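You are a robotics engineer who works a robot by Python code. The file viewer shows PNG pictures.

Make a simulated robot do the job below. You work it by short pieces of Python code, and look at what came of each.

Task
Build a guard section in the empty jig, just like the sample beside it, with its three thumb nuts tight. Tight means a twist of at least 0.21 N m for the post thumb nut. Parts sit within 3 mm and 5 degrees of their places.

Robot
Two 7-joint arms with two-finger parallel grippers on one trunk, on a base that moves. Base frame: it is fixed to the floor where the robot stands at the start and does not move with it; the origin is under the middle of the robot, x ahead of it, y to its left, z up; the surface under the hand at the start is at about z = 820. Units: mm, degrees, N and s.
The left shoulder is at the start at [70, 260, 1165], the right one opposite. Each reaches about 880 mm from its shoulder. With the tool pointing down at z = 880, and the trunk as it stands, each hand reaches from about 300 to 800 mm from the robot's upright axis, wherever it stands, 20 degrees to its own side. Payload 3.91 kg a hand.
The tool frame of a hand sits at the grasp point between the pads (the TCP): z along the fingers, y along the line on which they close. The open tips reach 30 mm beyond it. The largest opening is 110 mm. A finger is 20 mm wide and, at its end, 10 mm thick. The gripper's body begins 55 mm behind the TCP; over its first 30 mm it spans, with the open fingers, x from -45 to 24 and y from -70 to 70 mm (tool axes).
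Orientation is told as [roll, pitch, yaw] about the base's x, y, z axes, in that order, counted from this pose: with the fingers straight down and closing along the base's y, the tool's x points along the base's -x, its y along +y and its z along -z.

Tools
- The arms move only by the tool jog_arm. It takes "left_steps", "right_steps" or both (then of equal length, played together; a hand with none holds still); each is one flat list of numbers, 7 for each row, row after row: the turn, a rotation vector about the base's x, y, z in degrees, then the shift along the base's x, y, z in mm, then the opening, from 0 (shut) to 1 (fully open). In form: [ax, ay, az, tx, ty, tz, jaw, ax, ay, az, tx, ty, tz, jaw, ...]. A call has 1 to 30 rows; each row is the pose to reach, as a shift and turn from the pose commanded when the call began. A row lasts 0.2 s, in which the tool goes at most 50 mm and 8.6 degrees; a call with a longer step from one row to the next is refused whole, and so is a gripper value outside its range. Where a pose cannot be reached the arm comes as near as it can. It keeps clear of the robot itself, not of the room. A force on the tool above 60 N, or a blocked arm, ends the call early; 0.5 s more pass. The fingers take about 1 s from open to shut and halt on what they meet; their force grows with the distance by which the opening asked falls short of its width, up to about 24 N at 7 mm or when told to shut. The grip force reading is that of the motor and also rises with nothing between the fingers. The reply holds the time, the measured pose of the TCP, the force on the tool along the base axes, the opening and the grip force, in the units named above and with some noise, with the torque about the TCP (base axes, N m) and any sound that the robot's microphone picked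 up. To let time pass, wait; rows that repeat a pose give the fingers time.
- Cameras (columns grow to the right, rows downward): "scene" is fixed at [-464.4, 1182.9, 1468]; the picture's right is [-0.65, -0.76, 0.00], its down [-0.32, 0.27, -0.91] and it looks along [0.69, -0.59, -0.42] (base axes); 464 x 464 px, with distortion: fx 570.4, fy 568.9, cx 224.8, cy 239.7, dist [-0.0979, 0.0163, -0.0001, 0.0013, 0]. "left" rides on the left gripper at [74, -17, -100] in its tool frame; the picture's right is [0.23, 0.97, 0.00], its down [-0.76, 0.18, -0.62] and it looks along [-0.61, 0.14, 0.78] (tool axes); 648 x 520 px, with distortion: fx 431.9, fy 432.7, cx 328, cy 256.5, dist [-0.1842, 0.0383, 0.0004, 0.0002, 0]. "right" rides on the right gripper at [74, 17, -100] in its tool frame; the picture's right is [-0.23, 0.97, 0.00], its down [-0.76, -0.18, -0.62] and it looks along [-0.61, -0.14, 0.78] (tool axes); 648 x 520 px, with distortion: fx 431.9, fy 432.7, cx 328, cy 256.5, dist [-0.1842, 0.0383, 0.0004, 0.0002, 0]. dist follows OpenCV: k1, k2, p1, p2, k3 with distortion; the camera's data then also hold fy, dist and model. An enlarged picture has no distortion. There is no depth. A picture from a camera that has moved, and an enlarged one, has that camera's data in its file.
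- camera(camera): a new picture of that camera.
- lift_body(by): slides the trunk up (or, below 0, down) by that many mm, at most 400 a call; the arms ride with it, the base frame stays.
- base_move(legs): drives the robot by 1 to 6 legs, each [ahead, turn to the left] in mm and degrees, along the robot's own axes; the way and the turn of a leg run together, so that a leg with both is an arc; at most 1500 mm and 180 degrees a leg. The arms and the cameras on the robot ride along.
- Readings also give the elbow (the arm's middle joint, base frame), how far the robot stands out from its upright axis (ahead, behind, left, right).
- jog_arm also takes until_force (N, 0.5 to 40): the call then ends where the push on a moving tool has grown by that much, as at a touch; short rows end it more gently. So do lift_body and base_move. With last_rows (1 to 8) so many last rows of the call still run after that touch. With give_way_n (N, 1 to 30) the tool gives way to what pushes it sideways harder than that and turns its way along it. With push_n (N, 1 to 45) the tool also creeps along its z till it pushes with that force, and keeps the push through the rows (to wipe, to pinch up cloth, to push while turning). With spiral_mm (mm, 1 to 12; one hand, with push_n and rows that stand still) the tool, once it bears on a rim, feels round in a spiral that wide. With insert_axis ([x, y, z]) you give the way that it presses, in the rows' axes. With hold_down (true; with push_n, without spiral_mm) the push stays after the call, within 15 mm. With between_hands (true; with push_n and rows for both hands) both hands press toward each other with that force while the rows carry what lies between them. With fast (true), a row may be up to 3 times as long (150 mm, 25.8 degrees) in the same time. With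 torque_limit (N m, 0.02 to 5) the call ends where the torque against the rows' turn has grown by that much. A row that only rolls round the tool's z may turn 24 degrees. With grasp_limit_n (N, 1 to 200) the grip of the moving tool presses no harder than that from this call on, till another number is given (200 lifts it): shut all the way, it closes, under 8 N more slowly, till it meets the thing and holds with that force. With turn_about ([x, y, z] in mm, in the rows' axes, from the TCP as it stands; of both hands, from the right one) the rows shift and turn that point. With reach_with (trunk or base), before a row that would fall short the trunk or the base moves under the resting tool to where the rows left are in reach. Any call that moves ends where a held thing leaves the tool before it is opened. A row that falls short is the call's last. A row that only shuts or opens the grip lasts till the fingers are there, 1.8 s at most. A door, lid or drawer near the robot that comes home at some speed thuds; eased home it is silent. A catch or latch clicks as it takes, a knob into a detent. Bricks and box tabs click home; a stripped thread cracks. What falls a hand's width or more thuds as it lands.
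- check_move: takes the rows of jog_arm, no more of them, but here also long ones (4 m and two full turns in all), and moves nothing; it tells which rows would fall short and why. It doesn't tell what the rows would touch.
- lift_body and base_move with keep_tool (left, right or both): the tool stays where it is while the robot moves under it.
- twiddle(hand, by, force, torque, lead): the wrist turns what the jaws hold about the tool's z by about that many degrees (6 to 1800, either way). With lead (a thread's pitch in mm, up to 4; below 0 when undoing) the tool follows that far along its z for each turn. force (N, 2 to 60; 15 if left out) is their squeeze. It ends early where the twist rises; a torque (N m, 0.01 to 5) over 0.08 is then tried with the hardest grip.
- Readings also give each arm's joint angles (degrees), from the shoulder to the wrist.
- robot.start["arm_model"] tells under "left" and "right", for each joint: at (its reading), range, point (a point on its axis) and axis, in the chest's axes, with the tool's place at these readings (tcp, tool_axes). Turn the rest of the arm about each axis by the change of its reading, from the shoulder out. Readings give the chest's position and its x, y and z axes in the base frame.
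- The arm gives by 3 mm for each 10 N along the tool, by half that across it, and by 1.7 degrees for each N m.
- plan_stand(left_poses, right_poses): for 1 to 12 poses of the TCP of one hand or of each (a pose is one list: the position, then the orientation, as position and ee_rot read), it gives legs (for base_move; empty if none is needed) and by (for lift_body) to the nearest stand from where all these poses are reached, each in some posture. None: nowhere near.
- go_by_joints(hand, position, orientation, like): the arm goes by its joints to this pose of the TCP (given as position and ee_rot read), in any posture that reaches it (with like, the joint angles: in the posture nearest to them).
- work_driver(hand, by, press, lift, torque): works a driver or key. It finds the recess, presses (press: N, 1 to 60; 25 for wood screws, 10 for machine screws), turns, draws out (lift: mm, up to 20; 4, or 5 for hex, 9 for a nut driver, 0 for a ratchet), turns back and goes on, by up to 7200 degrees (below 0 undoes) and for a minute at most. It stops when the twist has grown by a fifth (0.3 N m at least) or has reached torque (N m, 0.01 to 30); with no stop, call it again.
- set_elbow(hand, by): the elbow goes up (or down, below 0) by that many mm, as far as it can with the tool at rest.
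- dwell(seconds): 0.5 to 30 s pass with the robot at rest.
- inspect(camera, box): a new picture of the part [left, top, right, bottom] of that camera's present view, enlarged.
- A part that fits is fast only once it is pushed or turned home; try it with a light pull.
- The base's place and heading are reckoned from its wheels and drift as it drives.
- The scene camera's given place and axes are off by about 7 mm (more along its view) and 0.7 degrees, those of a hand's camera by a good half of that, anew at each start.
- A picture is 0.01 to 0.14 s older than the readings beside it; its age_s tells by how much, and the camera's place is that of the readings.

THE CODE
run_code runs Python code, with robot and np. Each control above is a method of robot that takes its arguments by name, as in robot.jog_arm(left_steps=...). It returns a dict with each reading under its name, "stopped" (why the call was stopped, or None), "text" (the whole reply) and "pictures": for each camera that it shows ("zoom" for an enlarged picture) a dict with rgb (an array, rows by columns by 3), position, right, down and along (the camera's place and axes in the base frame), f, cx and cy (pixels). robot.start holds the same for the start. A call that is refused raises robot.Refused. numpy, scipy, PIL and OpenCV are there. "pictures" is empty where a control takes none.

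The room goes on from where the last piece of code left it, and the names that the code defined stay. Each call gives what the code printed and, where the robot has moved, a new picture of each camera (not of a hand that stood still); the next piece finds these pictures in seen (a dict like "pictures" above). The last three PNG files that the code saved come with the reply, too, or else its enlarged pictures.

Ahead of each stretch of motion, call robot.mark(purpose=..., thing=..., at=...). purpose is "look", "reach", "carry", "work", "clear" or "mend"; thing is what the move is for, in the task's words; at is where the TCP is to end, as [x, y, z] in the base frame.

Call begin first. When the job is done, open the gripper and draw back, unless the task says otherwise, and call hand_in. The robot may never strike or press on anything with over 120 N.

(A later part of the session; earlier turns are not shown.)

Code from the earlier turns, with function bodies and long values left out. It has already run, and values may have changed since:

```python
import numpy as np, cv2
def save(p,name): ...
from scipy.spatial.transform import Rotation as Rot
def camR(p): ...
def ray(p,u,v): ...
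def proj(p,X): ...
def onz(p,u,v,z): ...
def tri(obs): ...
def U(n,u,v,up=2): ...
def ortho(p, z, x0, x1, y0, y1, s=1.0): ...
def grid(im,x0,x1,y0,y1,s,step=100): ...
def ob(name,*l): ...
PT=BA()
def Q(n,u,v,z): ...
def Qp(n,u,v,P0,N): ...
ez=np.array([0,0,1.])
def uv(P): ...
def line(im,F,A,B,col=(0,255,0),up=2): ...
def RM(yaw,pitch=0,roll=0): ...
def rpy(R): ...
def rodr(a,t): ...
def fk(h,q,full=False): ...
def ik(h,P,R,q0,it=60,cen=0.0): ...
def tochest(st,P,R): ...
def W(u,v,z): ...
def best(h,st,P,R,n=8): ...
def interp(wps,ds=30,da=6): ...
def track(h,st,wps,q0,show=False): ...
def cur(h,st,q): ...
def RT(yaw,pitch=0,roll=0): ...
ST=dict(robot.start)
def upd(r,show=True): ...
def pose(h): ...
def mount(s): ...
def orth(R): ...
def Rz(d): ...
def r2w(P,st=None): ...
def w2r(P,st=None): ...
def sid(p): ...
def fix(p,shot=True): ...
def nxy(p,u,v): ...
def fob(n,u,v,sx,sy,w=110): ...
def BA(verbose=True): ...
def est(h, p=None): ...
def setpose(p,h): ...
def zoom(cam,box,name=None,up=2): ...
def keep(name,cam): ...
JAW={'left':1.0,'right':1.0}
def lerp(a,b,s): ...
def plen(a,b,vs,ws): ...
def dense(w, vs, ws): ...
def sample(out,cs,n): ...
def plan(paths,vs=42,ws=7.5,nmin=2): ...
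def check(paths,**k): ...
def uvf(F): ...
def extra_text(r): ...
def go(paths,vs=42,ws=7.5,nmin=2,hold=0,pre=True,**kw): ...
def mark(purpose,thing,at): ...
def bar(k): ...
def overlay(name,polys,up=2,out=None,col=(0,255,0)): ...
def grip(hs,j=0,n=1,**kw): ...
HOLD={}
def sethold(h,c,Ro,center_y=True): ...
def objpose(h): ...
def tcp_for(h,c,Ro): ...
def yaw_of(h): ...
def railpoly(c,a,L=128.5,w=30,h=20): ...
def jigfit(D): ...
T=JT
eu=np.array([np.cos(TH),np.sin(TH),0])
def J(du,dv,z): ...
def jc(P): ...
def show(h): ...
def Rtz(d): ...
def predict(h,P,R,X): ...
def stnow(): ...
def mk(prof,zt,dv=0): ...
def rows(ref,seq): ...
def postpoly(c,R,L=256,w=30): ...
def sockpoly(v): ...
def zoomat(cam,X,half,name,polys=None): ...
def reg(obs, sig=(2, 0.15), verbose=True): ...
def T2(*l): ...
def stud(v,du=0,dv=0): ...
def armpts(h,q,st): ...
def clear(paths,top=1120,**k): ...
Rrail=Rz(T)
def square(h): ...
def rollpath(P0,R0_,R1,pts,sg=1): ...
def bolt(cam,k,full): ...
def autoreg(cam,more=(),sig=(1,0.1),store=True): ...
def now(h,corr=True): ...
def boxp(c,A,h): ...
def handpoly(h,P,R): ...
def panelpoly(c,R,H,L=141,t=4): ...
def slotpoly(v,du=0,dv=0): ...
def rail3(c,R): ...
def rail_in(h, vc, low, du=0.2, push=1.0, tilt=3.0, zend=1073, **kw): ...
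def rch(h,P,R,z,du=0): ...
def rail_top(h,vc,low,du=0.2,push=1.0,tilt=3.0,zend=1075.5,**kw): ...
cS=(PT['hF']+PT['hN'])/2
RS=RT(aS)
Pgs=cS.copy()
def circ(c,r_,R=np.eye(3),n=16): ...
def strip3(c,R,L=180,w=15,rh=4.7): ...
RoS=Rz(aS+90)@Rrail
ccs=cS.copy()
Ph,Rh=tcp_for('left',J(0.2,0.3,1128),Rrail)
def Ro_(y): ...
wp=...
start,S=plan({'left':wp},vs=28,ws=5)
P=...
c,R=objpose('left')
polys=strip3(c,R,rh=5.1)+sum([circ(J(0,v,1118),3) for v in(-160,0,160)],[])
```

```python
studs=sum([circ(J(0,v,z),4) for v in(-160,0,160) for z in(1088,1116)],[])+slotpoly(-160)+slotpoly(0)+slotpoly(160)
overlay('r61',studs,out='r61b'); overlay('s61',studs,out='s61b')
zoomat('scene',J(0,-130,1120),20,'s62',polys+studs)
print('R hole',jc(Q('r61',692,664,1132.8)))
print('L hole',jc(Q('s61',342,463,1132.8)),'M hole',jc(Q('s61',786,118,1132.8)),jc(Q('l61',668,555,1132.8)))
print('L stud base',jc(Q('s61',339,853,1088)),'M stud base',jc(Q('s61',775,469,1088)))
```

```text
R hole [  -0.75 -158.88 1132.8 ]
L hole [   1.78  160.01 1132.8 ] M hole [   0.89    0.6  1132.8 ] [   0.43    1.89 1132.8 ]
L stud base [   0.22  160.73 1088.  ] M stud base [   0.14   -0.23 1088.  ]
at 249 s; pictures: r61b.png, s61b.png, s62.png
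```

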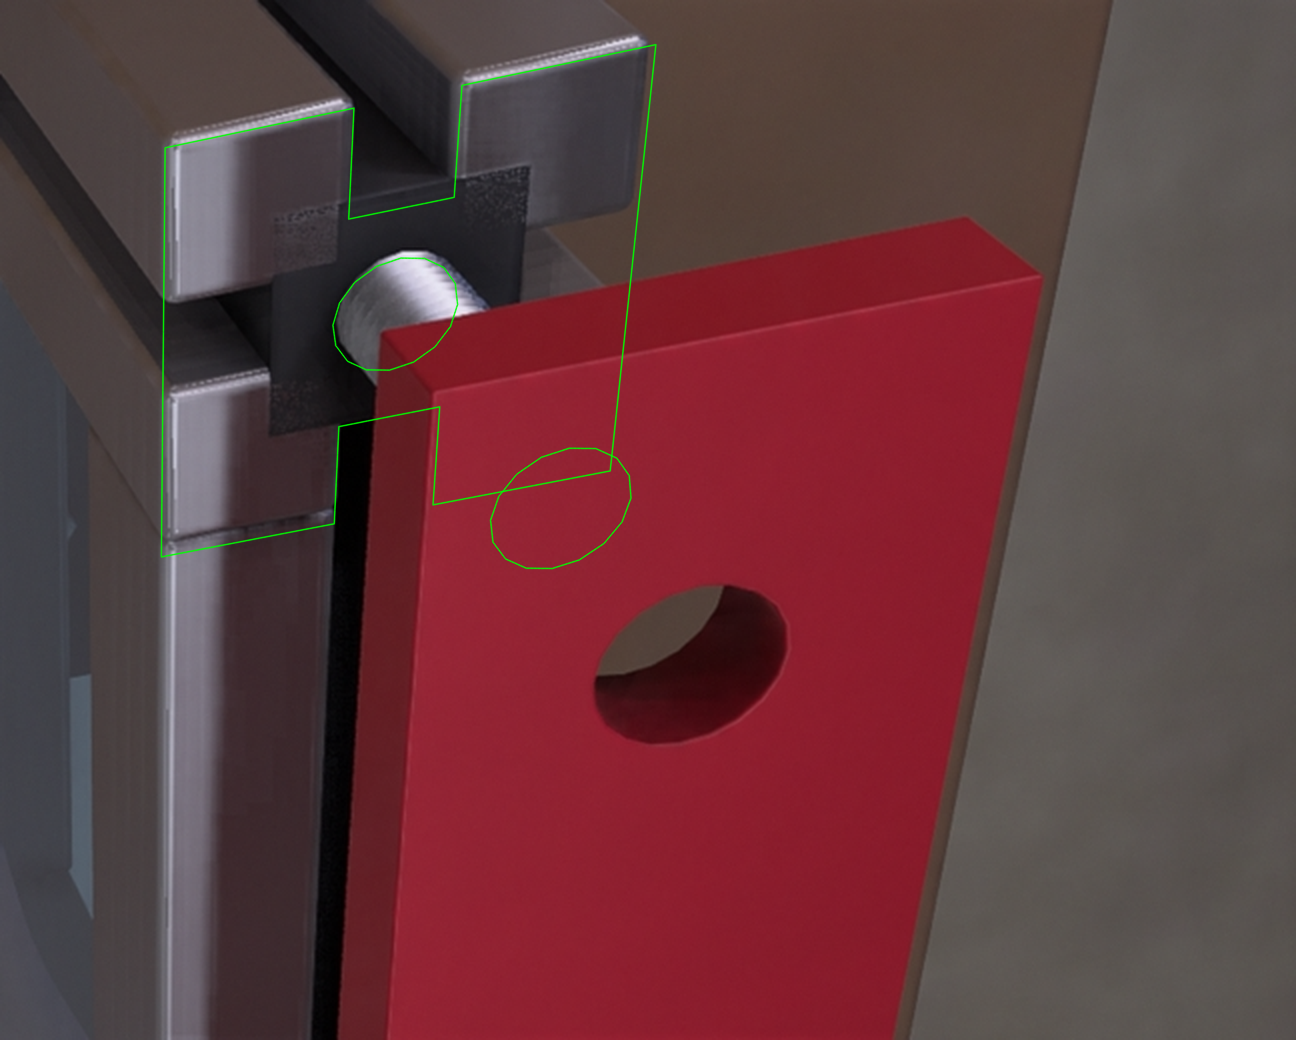

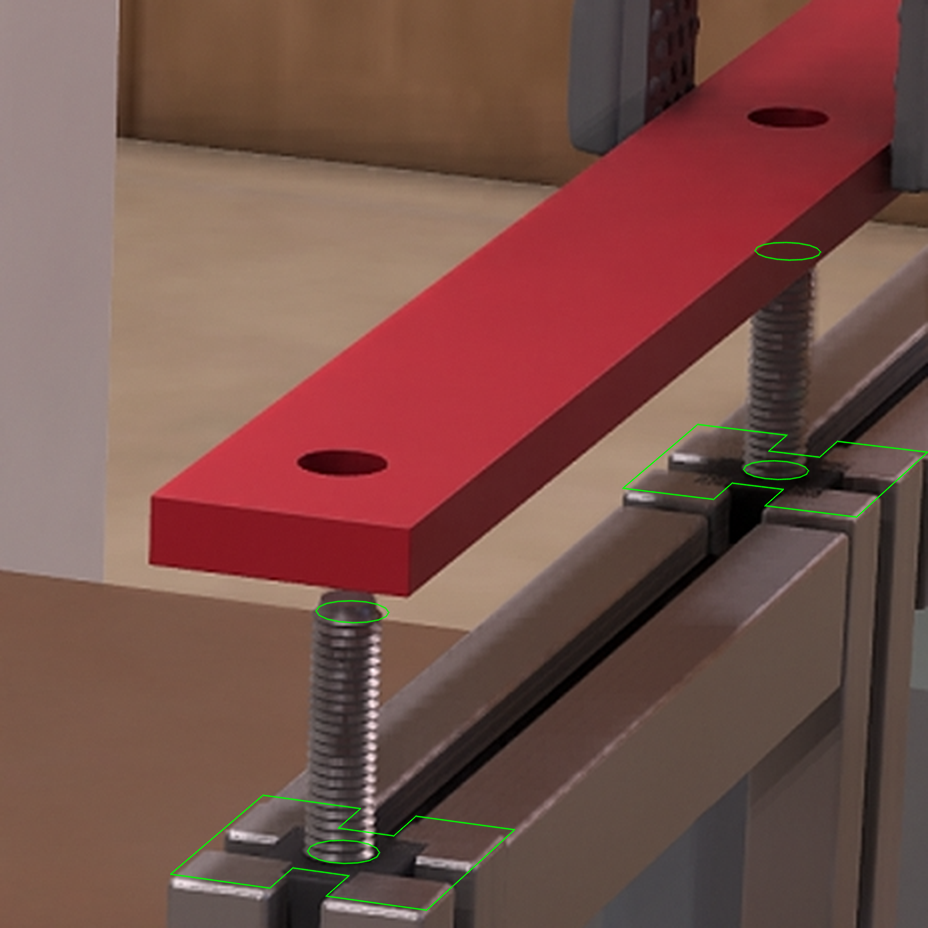

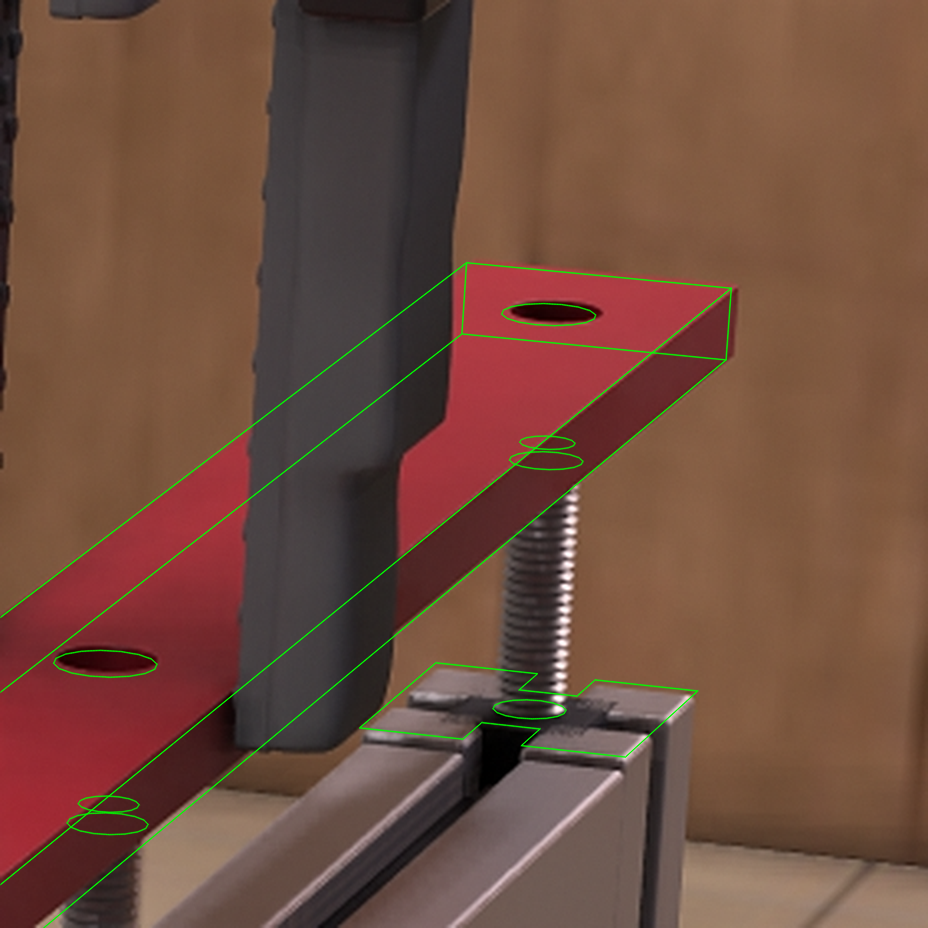

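```python
X,e=T2(('r61',692,664),('s62',553,311)); print('R',jc(X),e)
X,e=T2(('l61',668,555),('s61',786,118)); print('M',jc(X),e)
c,R=objpose('left'); Rtrue=Rz(-0.29)@Rrail
Rtrue=rodr(eu,np.radians(0.08))@Rtrue
sethold('left',J(0.5,1.55,1129),Rtrue,False)
Rs=Rz(-0.04)@Rrail
wp=[tcp_for('left',J(0.1,0.05,1125),Rs)+(0,1.0),tcp_for('left',J(0.1,0.05,1116),Rs)+(0,1.0),tcp_for('left',J(0.1,0.05,1090.5),Rs)+(0,0)]
mark('work','red strip',wp[-1][0])
r=go({'left':wp},vs=2.6,ws=1.2,until_force=4); print(r['stopped'])
c,R=objpose('left'); print(jc(c),np.degrees(Rot.from_matrix(Rz(-T)@R).as_rotvec()))
polys=strip3(c,R,rh=5.1)
zoomat('right',J(0,-160,1105),60,'r63',polys)
zoomat('scene',J(0,20,1100),45,'s63',polys)
```

```text
R [  -0.34 -158.92 1132.92] [0.35, 0.35]
M [   0.4     2.15 1133.23] [0.02, 0.02]
left object in tool [ 1.62 -0.18 28.16]
18 rows: every row is in reach
STOPPED: stopped in row 18 (left hand): the force on the tool changed by as much as was asked; the commanded pose now lies on the row's line, as far along as the tool got
  >> left joints allow a turn about the tool's z of: [290.0, -50.0]
  >> stopped in row 18 (left hand): the force on the tool changed by as much as was asked; the commanded pose now lies on the row's line, as far along as the tool got
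left jig [  -0.27   -1.19 1120.19] rpy_t [  0.04  -0.38 -90.1 ] F [-0.8  -0.07 -1.4 ] Tq [-0.05  0.04  0.01] w 29.7 g 24.2 q [ 125.    4. -106.  123.  -59.   22.  120.] elb [   9.  225. 1479.]
stopped in row 18 (left hand): the force on the tool changed by as much as was asked; the commanded pose now lies on the row's line, as far along as the tool got
[  -0.43    0.24 1092.02] [ 0.08 -0.01 -0.3 ]
at 254 s; pictures: scene, left, r63.png, s63.png
```

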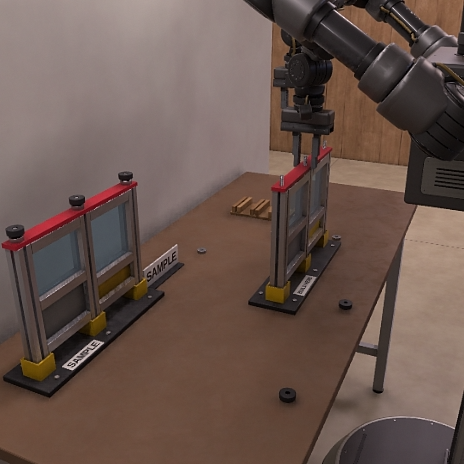

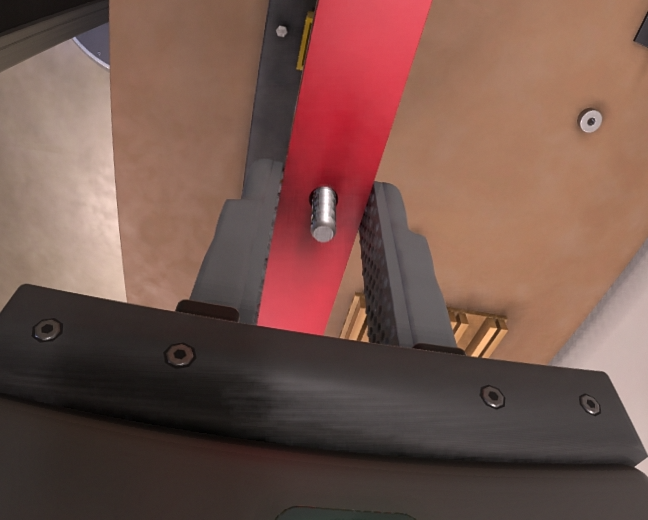

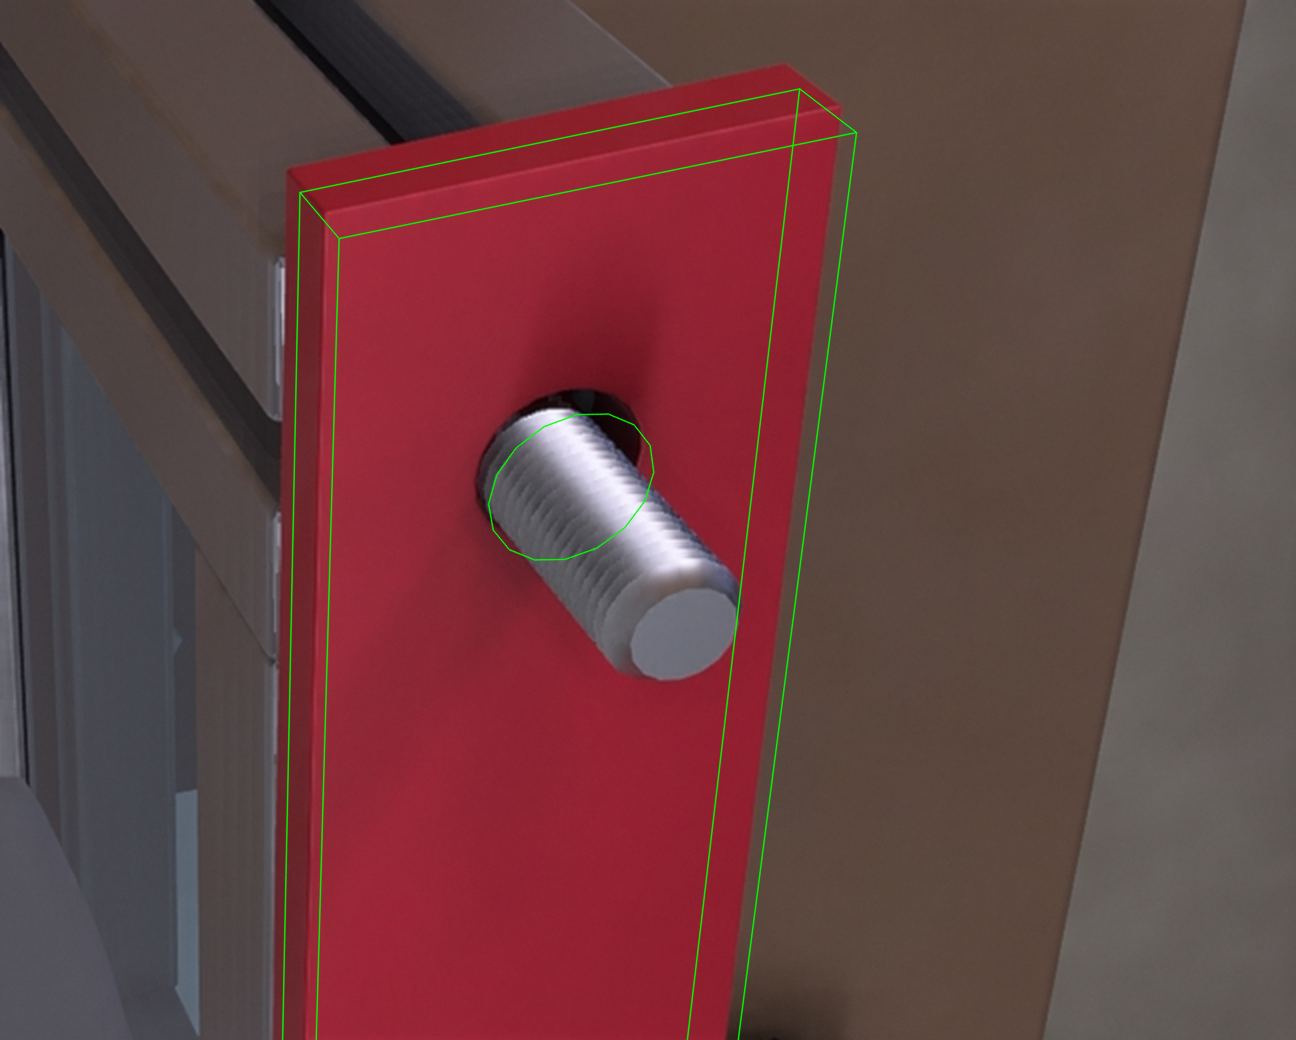

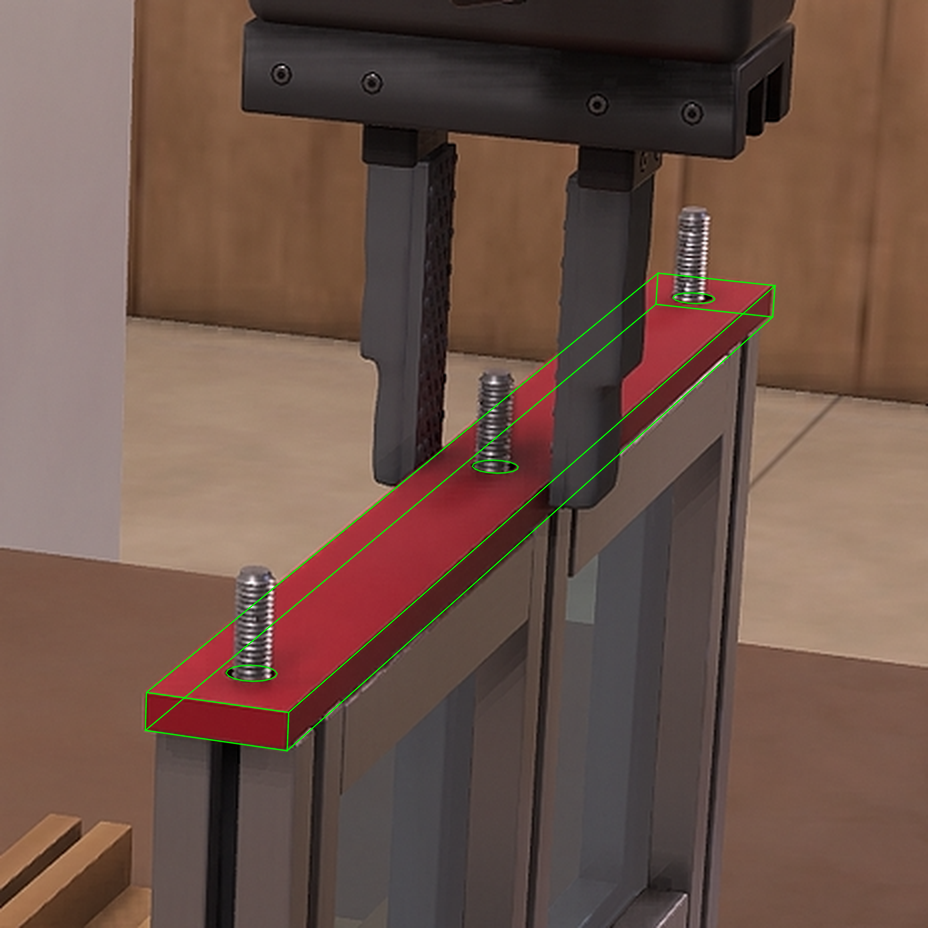

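```python
POSTS=list(np.arange(-165,166,15))
def tipgoal(X,R,tipz):
    t=np.array(X,float); t[2]=tipz; return t-30*R[:,2]
def gpose(X,R,zc,clr=1.3):
    # TCP so that the finger axis passes through X at height zc, lowest finger corner clr above the table
    a=np.arccos(-R[2,2]); tipz=819.4+clr+9*np.sin(a); t=np.array(X,float); t[2]=zc
    t=t+R[:,2]*((tipz-zc)/R[2,2]); return t-30*R[:,2]
P,R=now('left'); a=jc(P); JAW['left']=0.4
RwB=RT(-270,-6); PwB=gpose(PT['wB'],RwB,824.5)
for yaw,pit in ((-22,-6),(-22,-9),(-40,-9)):
    RwA=RT(yaw,pit); PwA=gpose(PT['wA'],RwA,824.5)
    path={'left':[(J(a[0],a[1],1168),RT(-90),0.4,22),(J(140,15,1165),RT(-60,-4),0.4,70),(PwA+130*ez-30*eu,RwA,0.38,50),(PwA+45*ez,RwA,0.38,8),(PwA,RwA,0.38,0)],
      'right':[(J(85,-290,1080),RwB,0.4,70),(PwB-120*RwB[:,2],RwB,0.38,50),(PwB-45*RwB[:,2],RwB,0.38,8),(PwB,RwB,0.38,0)]}
    print(yaw,pit,jc(PwA),jc(PwB)); clear(path,vs=36); check(path,vs=36)
JAW['left']=0
```

```text
-22 -6 [271.86  -5.16 851.48] [ -31.42 -239.66  851.48]
  left clearance (21, 'elbow', 'row', 16, 'post', np.int64(120)) ik err 0.0 q end [  81.  -12. -121.   34.  -60.   15.  121.] J5 [ 230.   -7. 1114.]
  right clearance (33, 'J6', 'row', 16, 'post', np.int64(-165)) ik err 0.0 q end [  80.   34. -117.  129.  -62.  -26.   89.] J5 [   3. -268. 1110.]
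17 rows: every row is in reach
-22 -9 [270.48  -4.61 851.74] [ -31.42 -239.66  851.48]
  left clearance (29, 'elbow', 'row', 16, 'post', np.int64(150)) ik err 0.0 q end [  81.   -7. -116.   43.  -59.    7.  124.] J5 [ 224.    6. 1115.]
  right clearance (33, 'J6', 'row', 16, 'post', np.int64(-165)) ik err 0.0 q end [  80.   34. -117.  129.  -62.  -26.   89.] J5 [   3. -268. 1110.]
17 rows: every row is in reach
-40 -9 [271.18  -3.45 851.74] [ -31.42 -239.66  851.48]
  left clearance (33, 'elbow', 'row', 16, 'post', np.int64(150)) ik err 0.0 q end [  82.   -7. -119.   44.  -56.   11.  107.] J5 [ 226.   15. 1114.]
  right clearance (33, 'J6', 'row', 16, 'post', np.int64(-165)) ik err 0.0 q end [  80.   34. -117.  129.  -62.  -26.   89.] J5 [   3. -268. 1110.]
17 rows: every row is in reach
at 254 s; pictures: scene
```

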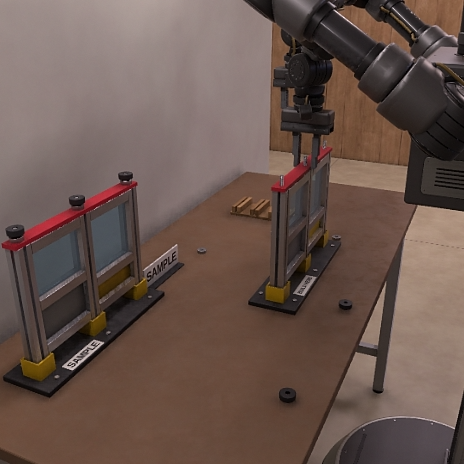

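```python
def clr_q(h,q,st,top=1118):
    w=(1e9,)
    for n,c,r_ in armpts(h,q,st):
        a=jc(c); d=np.linalg.norm([max(abs(a[0])-15,0),max(abs(a[1])-180,0),max(a[2]-1096,0)])-r_
        d=min([d]+[np.linalg.norm([max(abs(a[0])-15,0),max(abs(a[1]-v)-15,0),max(a[2]-top,0)])-r_ for v in(-160,0,160)])
        if d<w[0]: w=(round(d),n)
    return w
st=stnow()
for h,yaw,q0 in (('left',-30,[85,0,-116,55,-59,7,120]),('right',-333,[90,5,-116,55,-59,7,150])):
  for z in (1270,1300,1330,1360):
    for pit in (-9,-12,-15,-18):
        R_=RT(yaw,pit); P_=gpose(PT['wA'],R_,824.5); s=(st[0],st[1],st[2],z); q=np.array(q0,float)
        for _ in range(4): q,e=ik(h,*tochest(s,P_,R_),q,cen=0.05)
        print(h,z,pit,round(e,1),q.round(),clr_q(h,q,s),jc(armpts(h,q,s)[2][1]).round())
```

```text
left 1270 -9 0.0 [  80.   -7. -113.   42.  -60.    6.  113.] (22, 'elbow') [  60.  153. 1196.]
left 1270 -12 0.0 [  80.   -3. -111.   49.  -57.    1.  115.] (24, 'elbow') [  64.  177. 1196.]
left 1270 -15 0.0 [  80.    0. -110.   55.  -55.   -4.  117.] (27, 'elbow') [  65.  197. 1195.]
left 1270 -18 0.0 [  80.    3. -109.   60.  -52.   -8.  118.] (30, 'elbow') [  66.  214. 1193.]
left 1300 -9 0.0 [  77.   -9. -115.   34.  -57.    8.  110.] (24, 'elbow') [  51.  137. 1202.]
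left 1300 -12 0.0 [  77.   -5. -112.   43.  -55.    1.  112.] (28, 'elbow') [  57.  165. 1204.]
left 1300 -15 0.0 [  77.   -2. -111.   50.  -52.   -4.  114.] (29, 'elbow') [  60.  186. 1204.]
left 1300 -18 0.0 [  77.    1. -110.   55.  -50.   -8.  115.] (32, 'elbow') [  60.  205. 1202.]
left 1330 -9 0.0 [  73.  -14. -121.   24.  -54.   13.  108.] (29, 'elbow') [  35.  111. 1206.]
left 1330 -12 0.0 [  73.   -8. -114.   36.  -52.    3.  109.] (30, 'elbow') [  47.  148. 1211.]
left 1330 -15 0.0 [  73.   -4. -112.   44.  -50.   -2.  111.] (33, 'elbow') [  51.  173. 1212.]
left 1330 -18 0.0 [  73.   -1. -111.   50.  -47.   -7.  112.] (34, 'elbow') [  53.  193. 1211.]
left 1360 -9 0.0 [  69.  -18. -143.   18.  -41.   28.  122.] (39, 'elbow') [  18.   93. 1211.]
left 1360 -12 0.0 [  69.  -12. -119.   23.  -49.    9.  106.] (34, 'elbow') [  29.  117. 1215.]
left 1360 -15 0.0 [  70.   -7. -114.   35.  -47.    0.  108.] (36, 'elbow') [  39.  153. 1219.]
left 1360 -18 0.0 [  70.   -3. -112.   43.  -44.   -5.  109.] (37, 'elbow') [  44.  177. 1219.]
right 1270 -9 0.0 [  79.  -20. -127.   25.  -56.   20.  120.] (3, 'elbow') [  33. -143. 1187.]
right 1270 -12 0.0 [  80.  -14. -118.   36.  -56.    8.  121.] (14, 'elbow') [  48. -175. 1193.]
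right 1270 -15 0.0 [  80.  -10. -115.   44.  -54.    1.  123.] (23, 'elbow') [  56. -199. 1196.]
right 1270 -18 0.0 [  80.   -7. -114.   51.  -52.   -4.  125.] (32, 'elbow') [  60. -218. 1196.]
right 1300 -9 0.0 [  76.  -23. -141.   21.  -47.   29.  128.] (7, 'elbow') [  20. -130. 1192.]
right 1300 -12 0.0 [  76.  -17. -122.   27.  -53.   11.  118.] (14, 'elbow') [  34. -156. 1198.]
right 1300 -15 0.0 [  77.  -12. -117.   38.  -52.    2.  120.] (22, 'elbow') [  46. -186. 1202.]
right 1300 -18 0.0 [  77.   -9. -115.   45.  -49.   -4.  122.] (30, 'elbow') [  52. -208. 1203.]
right 1330 -9 5.2 [  72.  -23. -147.   19.  -41.   31.  133.] (16, 'elbow') [  13. -131. 1201.]
right 1330 -12 0.0 [  72.  -22. -138.   19.  -45.   23.  126.] (15, 'elbow') [  14. -134. 1200.]
right 1330 -15 0.0 [  72.  -16. -120.   28.  -49.    6.  117.] (22, 'elbow') [  30. -165. 1206.]
right 1330 -18 0.0 [  73.  -11. -116.   38.  -47.   -2.  119.] (29, 'elbow') [  41. -193. 1209.]
right 1360 -9 13.8 [  68.  -23. -147.   15.  -39.   29.  131.] (22, 'elbow') [   2. -132. 1207.]
right 1360 -12 10.9 [  65.  -23. -147.    9.  -41.   30.  129.] (8, 'elbow') [  -5. -132. 1193.]
right 1360 -15 0.0 [  68.  -22. -140.   17.  -40.   20.  127.] (22, 'elbow') [   5. -137. 1207.]
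right 1360 -18 0.0 [  68.  -15. -120.   27.  -44.    3.  115.] (28, 'elbow') [  22. -169. 1214.]
at 254 s; pictures: none, as the robot has not moved
```

```python
RwA=RT(-40,-11); PwA=gpose(PT['wA'],RwA,824.5); print(jc(PwA))
for yaw in (-90,-110): print(yaw,best('left',stnow(),J(0,160,1140)-30*RT(yaw,-11)[:,2]-30*ez,RT(yaw,-11)))
P,R=now('left'); a=jc(P)
mark('clear','red strip',P+48*ez)
r=grip('left',0.4)
path={'left':[(J(a[0],a[1],1168),RT(-90),0.4,22),(J(140,15,1165),RT(-65,-5),0.4,70),(PwA+140*ez-30*eu,RwA,0.38,50),(PwA+50*ez,RwA,0.38,0)],
      'right':[(J(85,-290,1080),RwB,0.4,70),(PwB-120*RwB[:,2],RwB,0.38,50),(PwB-45*RwB[:,2],RwB,0.38,0)]}
clear(path,vs=36)
mark('reach','spacers',PwA)
r=go(path,vs=36)
print(ST['chest position'])
for h in('left','right'): print(h,clr_q(h,np.array(ST[h+'_joint angles']),stnow()))
def ring3(c,R=np.eye(3),ro=12,ri=4.7,H=8): return circ(c+R[:,2]*H/2,ro,R,24)+circ(c+R[:,2]*H/2,ri,R)+circ(c-R[:,2]*H/2,ro,R,24)
cA=PT['wA'].copy(); cA[2]=823.5; cB=PT['wB'].copy(); cB[2]=823.5
zoomat('left',cA,60,'l64',ring3(cA)); zoomat('right',cB,60,'r64',ring3(cB))
zoomat('scene',J(20,160,1160),70,'s64',[])
```

```text
[270.41  -2.8  851.87]
-90 (0, np.float64(-5.3288495019178015), array([ 126.47,   40.6 , -107.67,  138.67,  -62.06,   21.31,  101.33]))
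-110 (0, np.float64(-8.459292147088007), array([ 125.46,   39.8 , -107.72,  135.54,  -62.91,   25.34,   79.21]))
  >> left joints allow a turn about the tool's z of: [290.0, -50.0]
left jig [  -0.06   -1.22 1120.09] rpy_t [  0.04  -0.38 -90.1 ] F [0.61 0.6  0.  ] Tq [-0.01  0.03  0.02] w 44.0 g 0.1 q [ 125.    4. -106.  123.  -59.   22.  120.] elb [   9.  225. 1479.]
  left clearance (69, 'upper', 'row', 15, 'post', np.int64(165)) ik err 0.0 q end [  88.   -2. -116.   55.  -57.    9.  112.] J5 [ 221.   24. 1163.]
  right clearance (38, 'J6', 'row', 15, 'post', np.int64(-165)) ik err 0.0 q end [  88.   34. -118.  135.  -63.  -22.   95.] J5 [  -3. -269. 1157.]
16 rows: every row is in reach
  >> left joints allow a turn about the tool's z of: [300.0, -220.0]
  >> right joints allow a turn about the tool's z of: [70.0, -260.0]
left jig [271.66  -2.99 900.66] rpy_t [ -0.18 -10.7  -39.83] F [0.19 0.9  0.8 ] Tq [-0.01  0.04  0.02] w 41.9 g 0.1 q [  91.   -4. -126.   57.  -49.   15.  119.] elb [  70.  177. 1260.]
right jig [ -31.04 -243.19  895.29] rpy_t [-0.02 -5.96 90.23] F [ 0.76 -0.02 -0.2 ] Tq [ 0.   -0.01  0.01] w 42.7 g 0.1 q [  91.   32. -124.  134.  -58.  -22.   95.] elb [  32. -472. 1259.]
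[56.9, 24.9, 1271.0]
left (84, 'upper')
right (38, 'J6')
at 258 s; pictures: scene, right, left, l64.png, r64.png, s64.png
```

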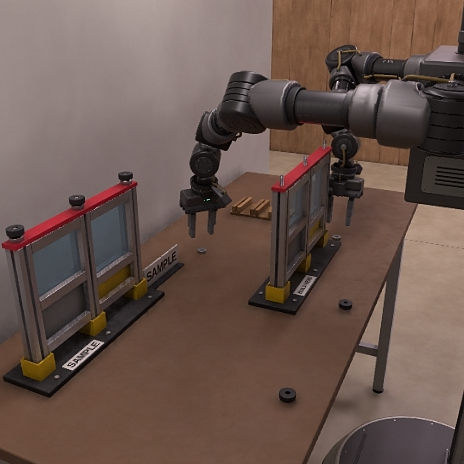

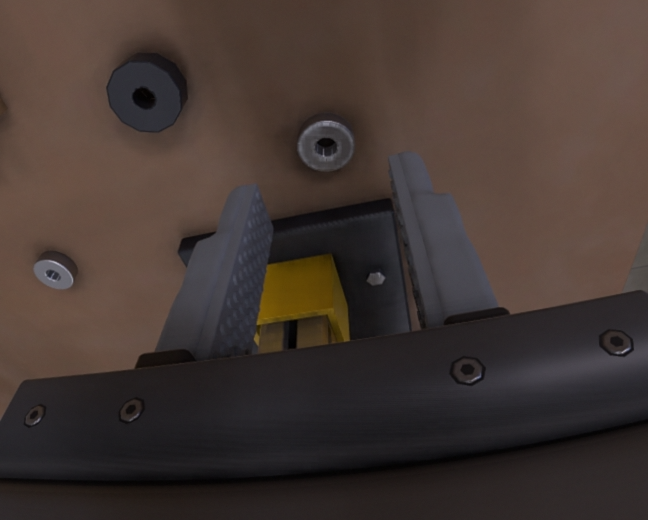

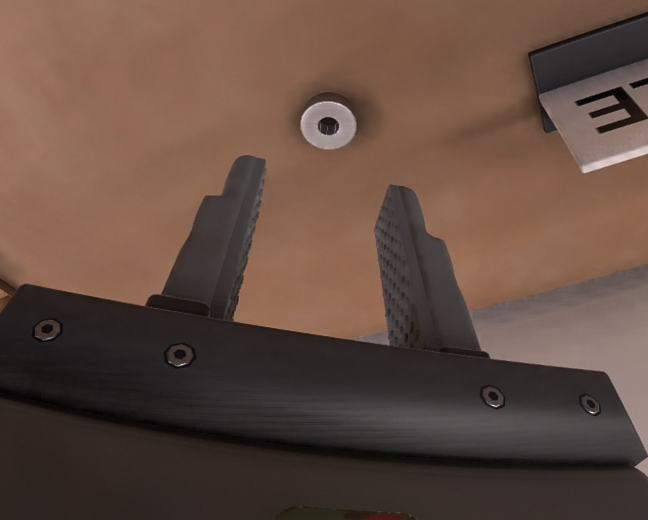

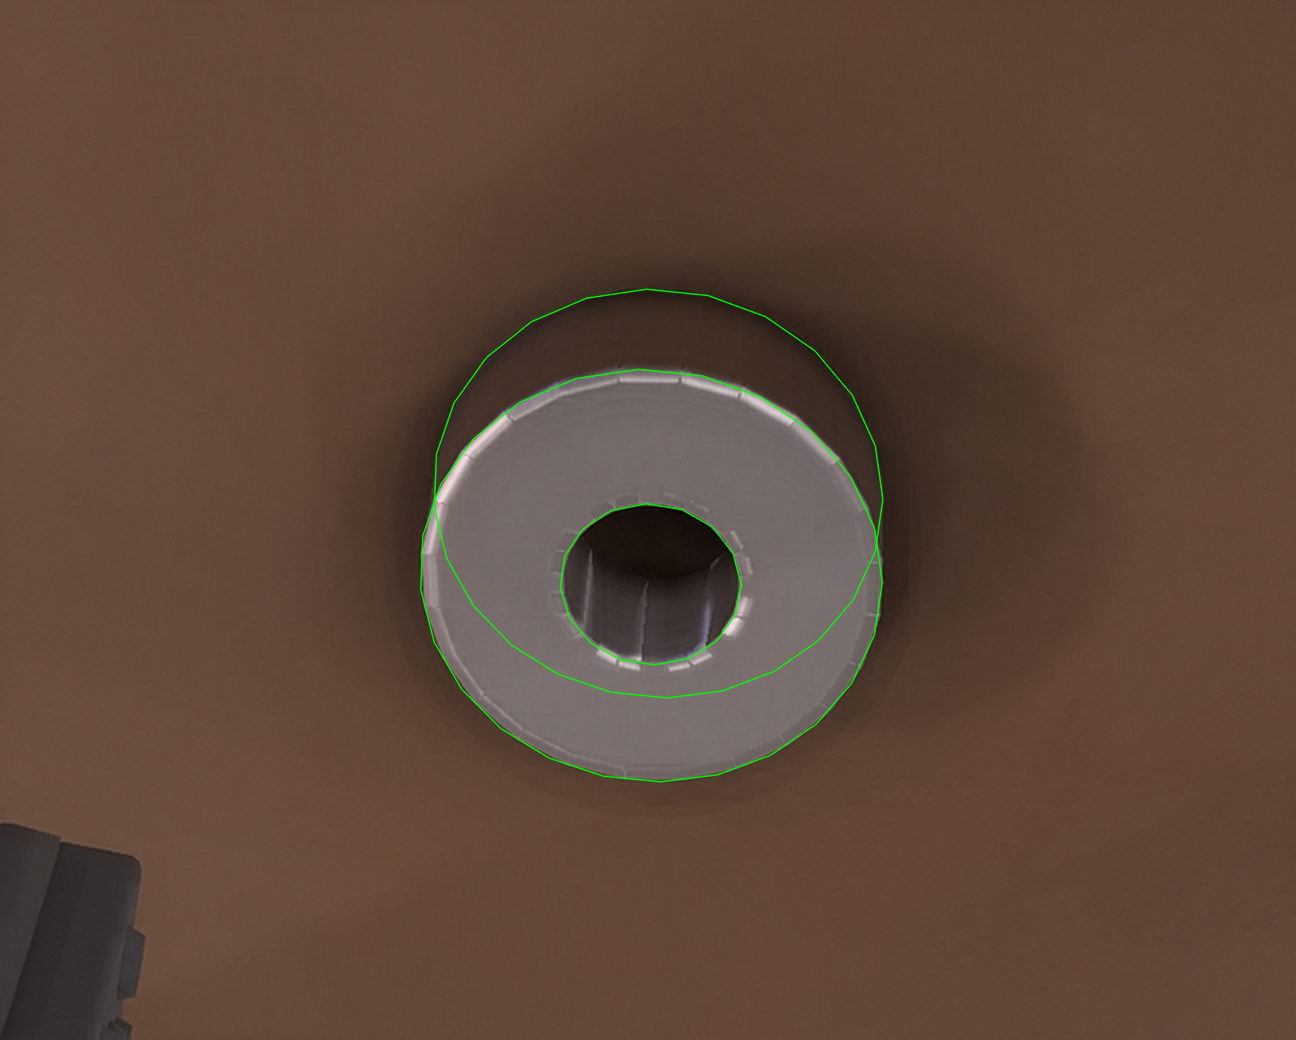

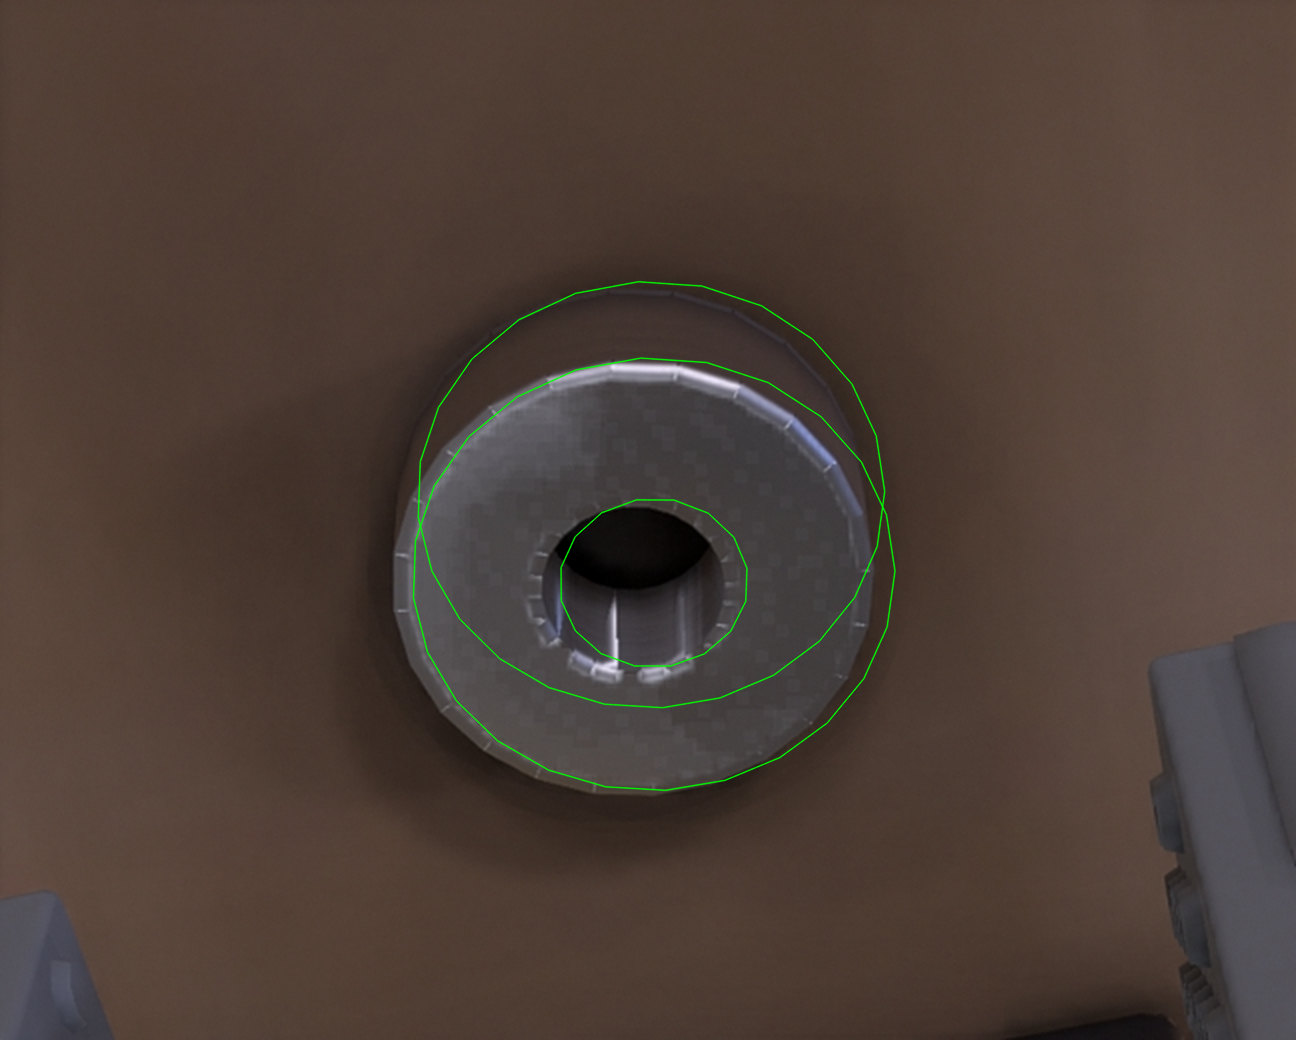

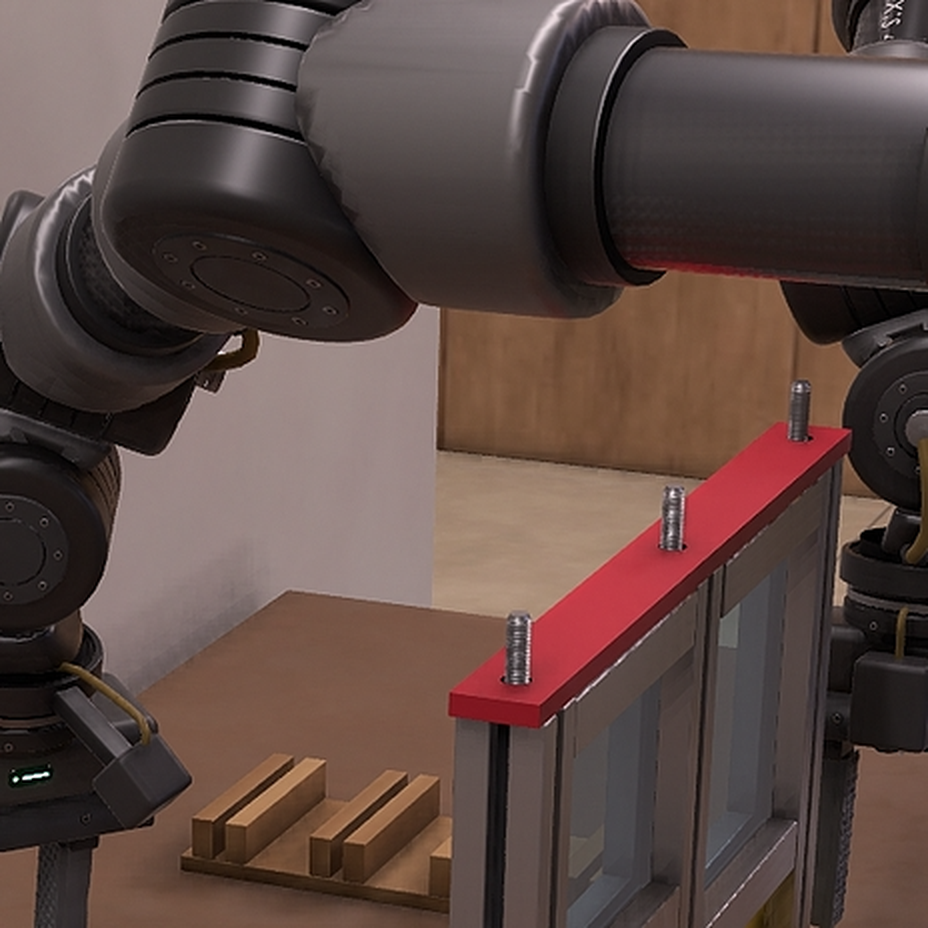

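```python
autoreg('right',more=[('r64',PT['wB'],633,589)],store=False)
reg([('l64',PT['wA'],651,583)],sig=(1,0.1))
path={'left':[(PwA-0.3*ez,RwA,0.34,0)],'right':[(PwB-0.3*ez,RwB,0.34,0)]}
clear(path,vs=16)
r=go(path,vs=16)
for h in('left','right'): print(h,clr_q(h,np.array(ST[h+'_joint angles']),stnow()))
zoomat('scene',cA+5*ez,14,'s65',ring3(cA)); zoomat('scene',cB+5*ez,14,'s65b',ring3(cB))
```

```text
bolt bRn 66 [0.8  0.48]
reg right shift uvz [-0.79  0.29 -0.52] rot [0.02 0.01 0.02] rms 0.09
reg left shift uvz [ 0.09 -0.1   0.08] rot [-0. -0. -0.] rms 0.01
  left clearance (39, 'upper', 'row', 4, 'post', np.int64(165)) ik err 0.0 q end [  82.   -4. -119.   49.  -53.    9.  109.] J5 [ 221.   24. 1113.]
  right clearance (33, 'J6', 'row', 4, 'post', np.int64(-165)) ik err 0.0 q end [  81.   33. -118.  128.  -61.  -26.   89.] J5 [   3. -268. 1109.]
5 rows: every row is in reach
  >> left joints allow a turn about the tool's z of: [300.0, -190.0]
  >> right joints allow a turn about the tool's z of: [80.0, -260.0]
left jig [268.76  -2.38 851.95] rpy_t [  0.16 -11.08 -40.01] F [ 0.9  -0.19  0.1 ] Tq [-0.01 -0.   -0.04] w 38.0 g 0.1 q [  85.   -5. -125.   52.  -48.   12.  115.] elb [  67.  167. 1221.]
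right jig [ -32.   -239.46  851.08] rpy_t [ 0.08 -5.87 89.71] F [ 1.22 -0.23 -0.4 ] Tq [ 0.04  0.01 -0.02] w 38.3 g 0.6 q [  85.   32. -124.  129.  -55.  -26.   90.] elb [  29. -471. 1222.]
left (47, 'elbow')
right (34, 'J6')
at 260 s; pictures: scene, right, left, s65.png, s65b.png
```

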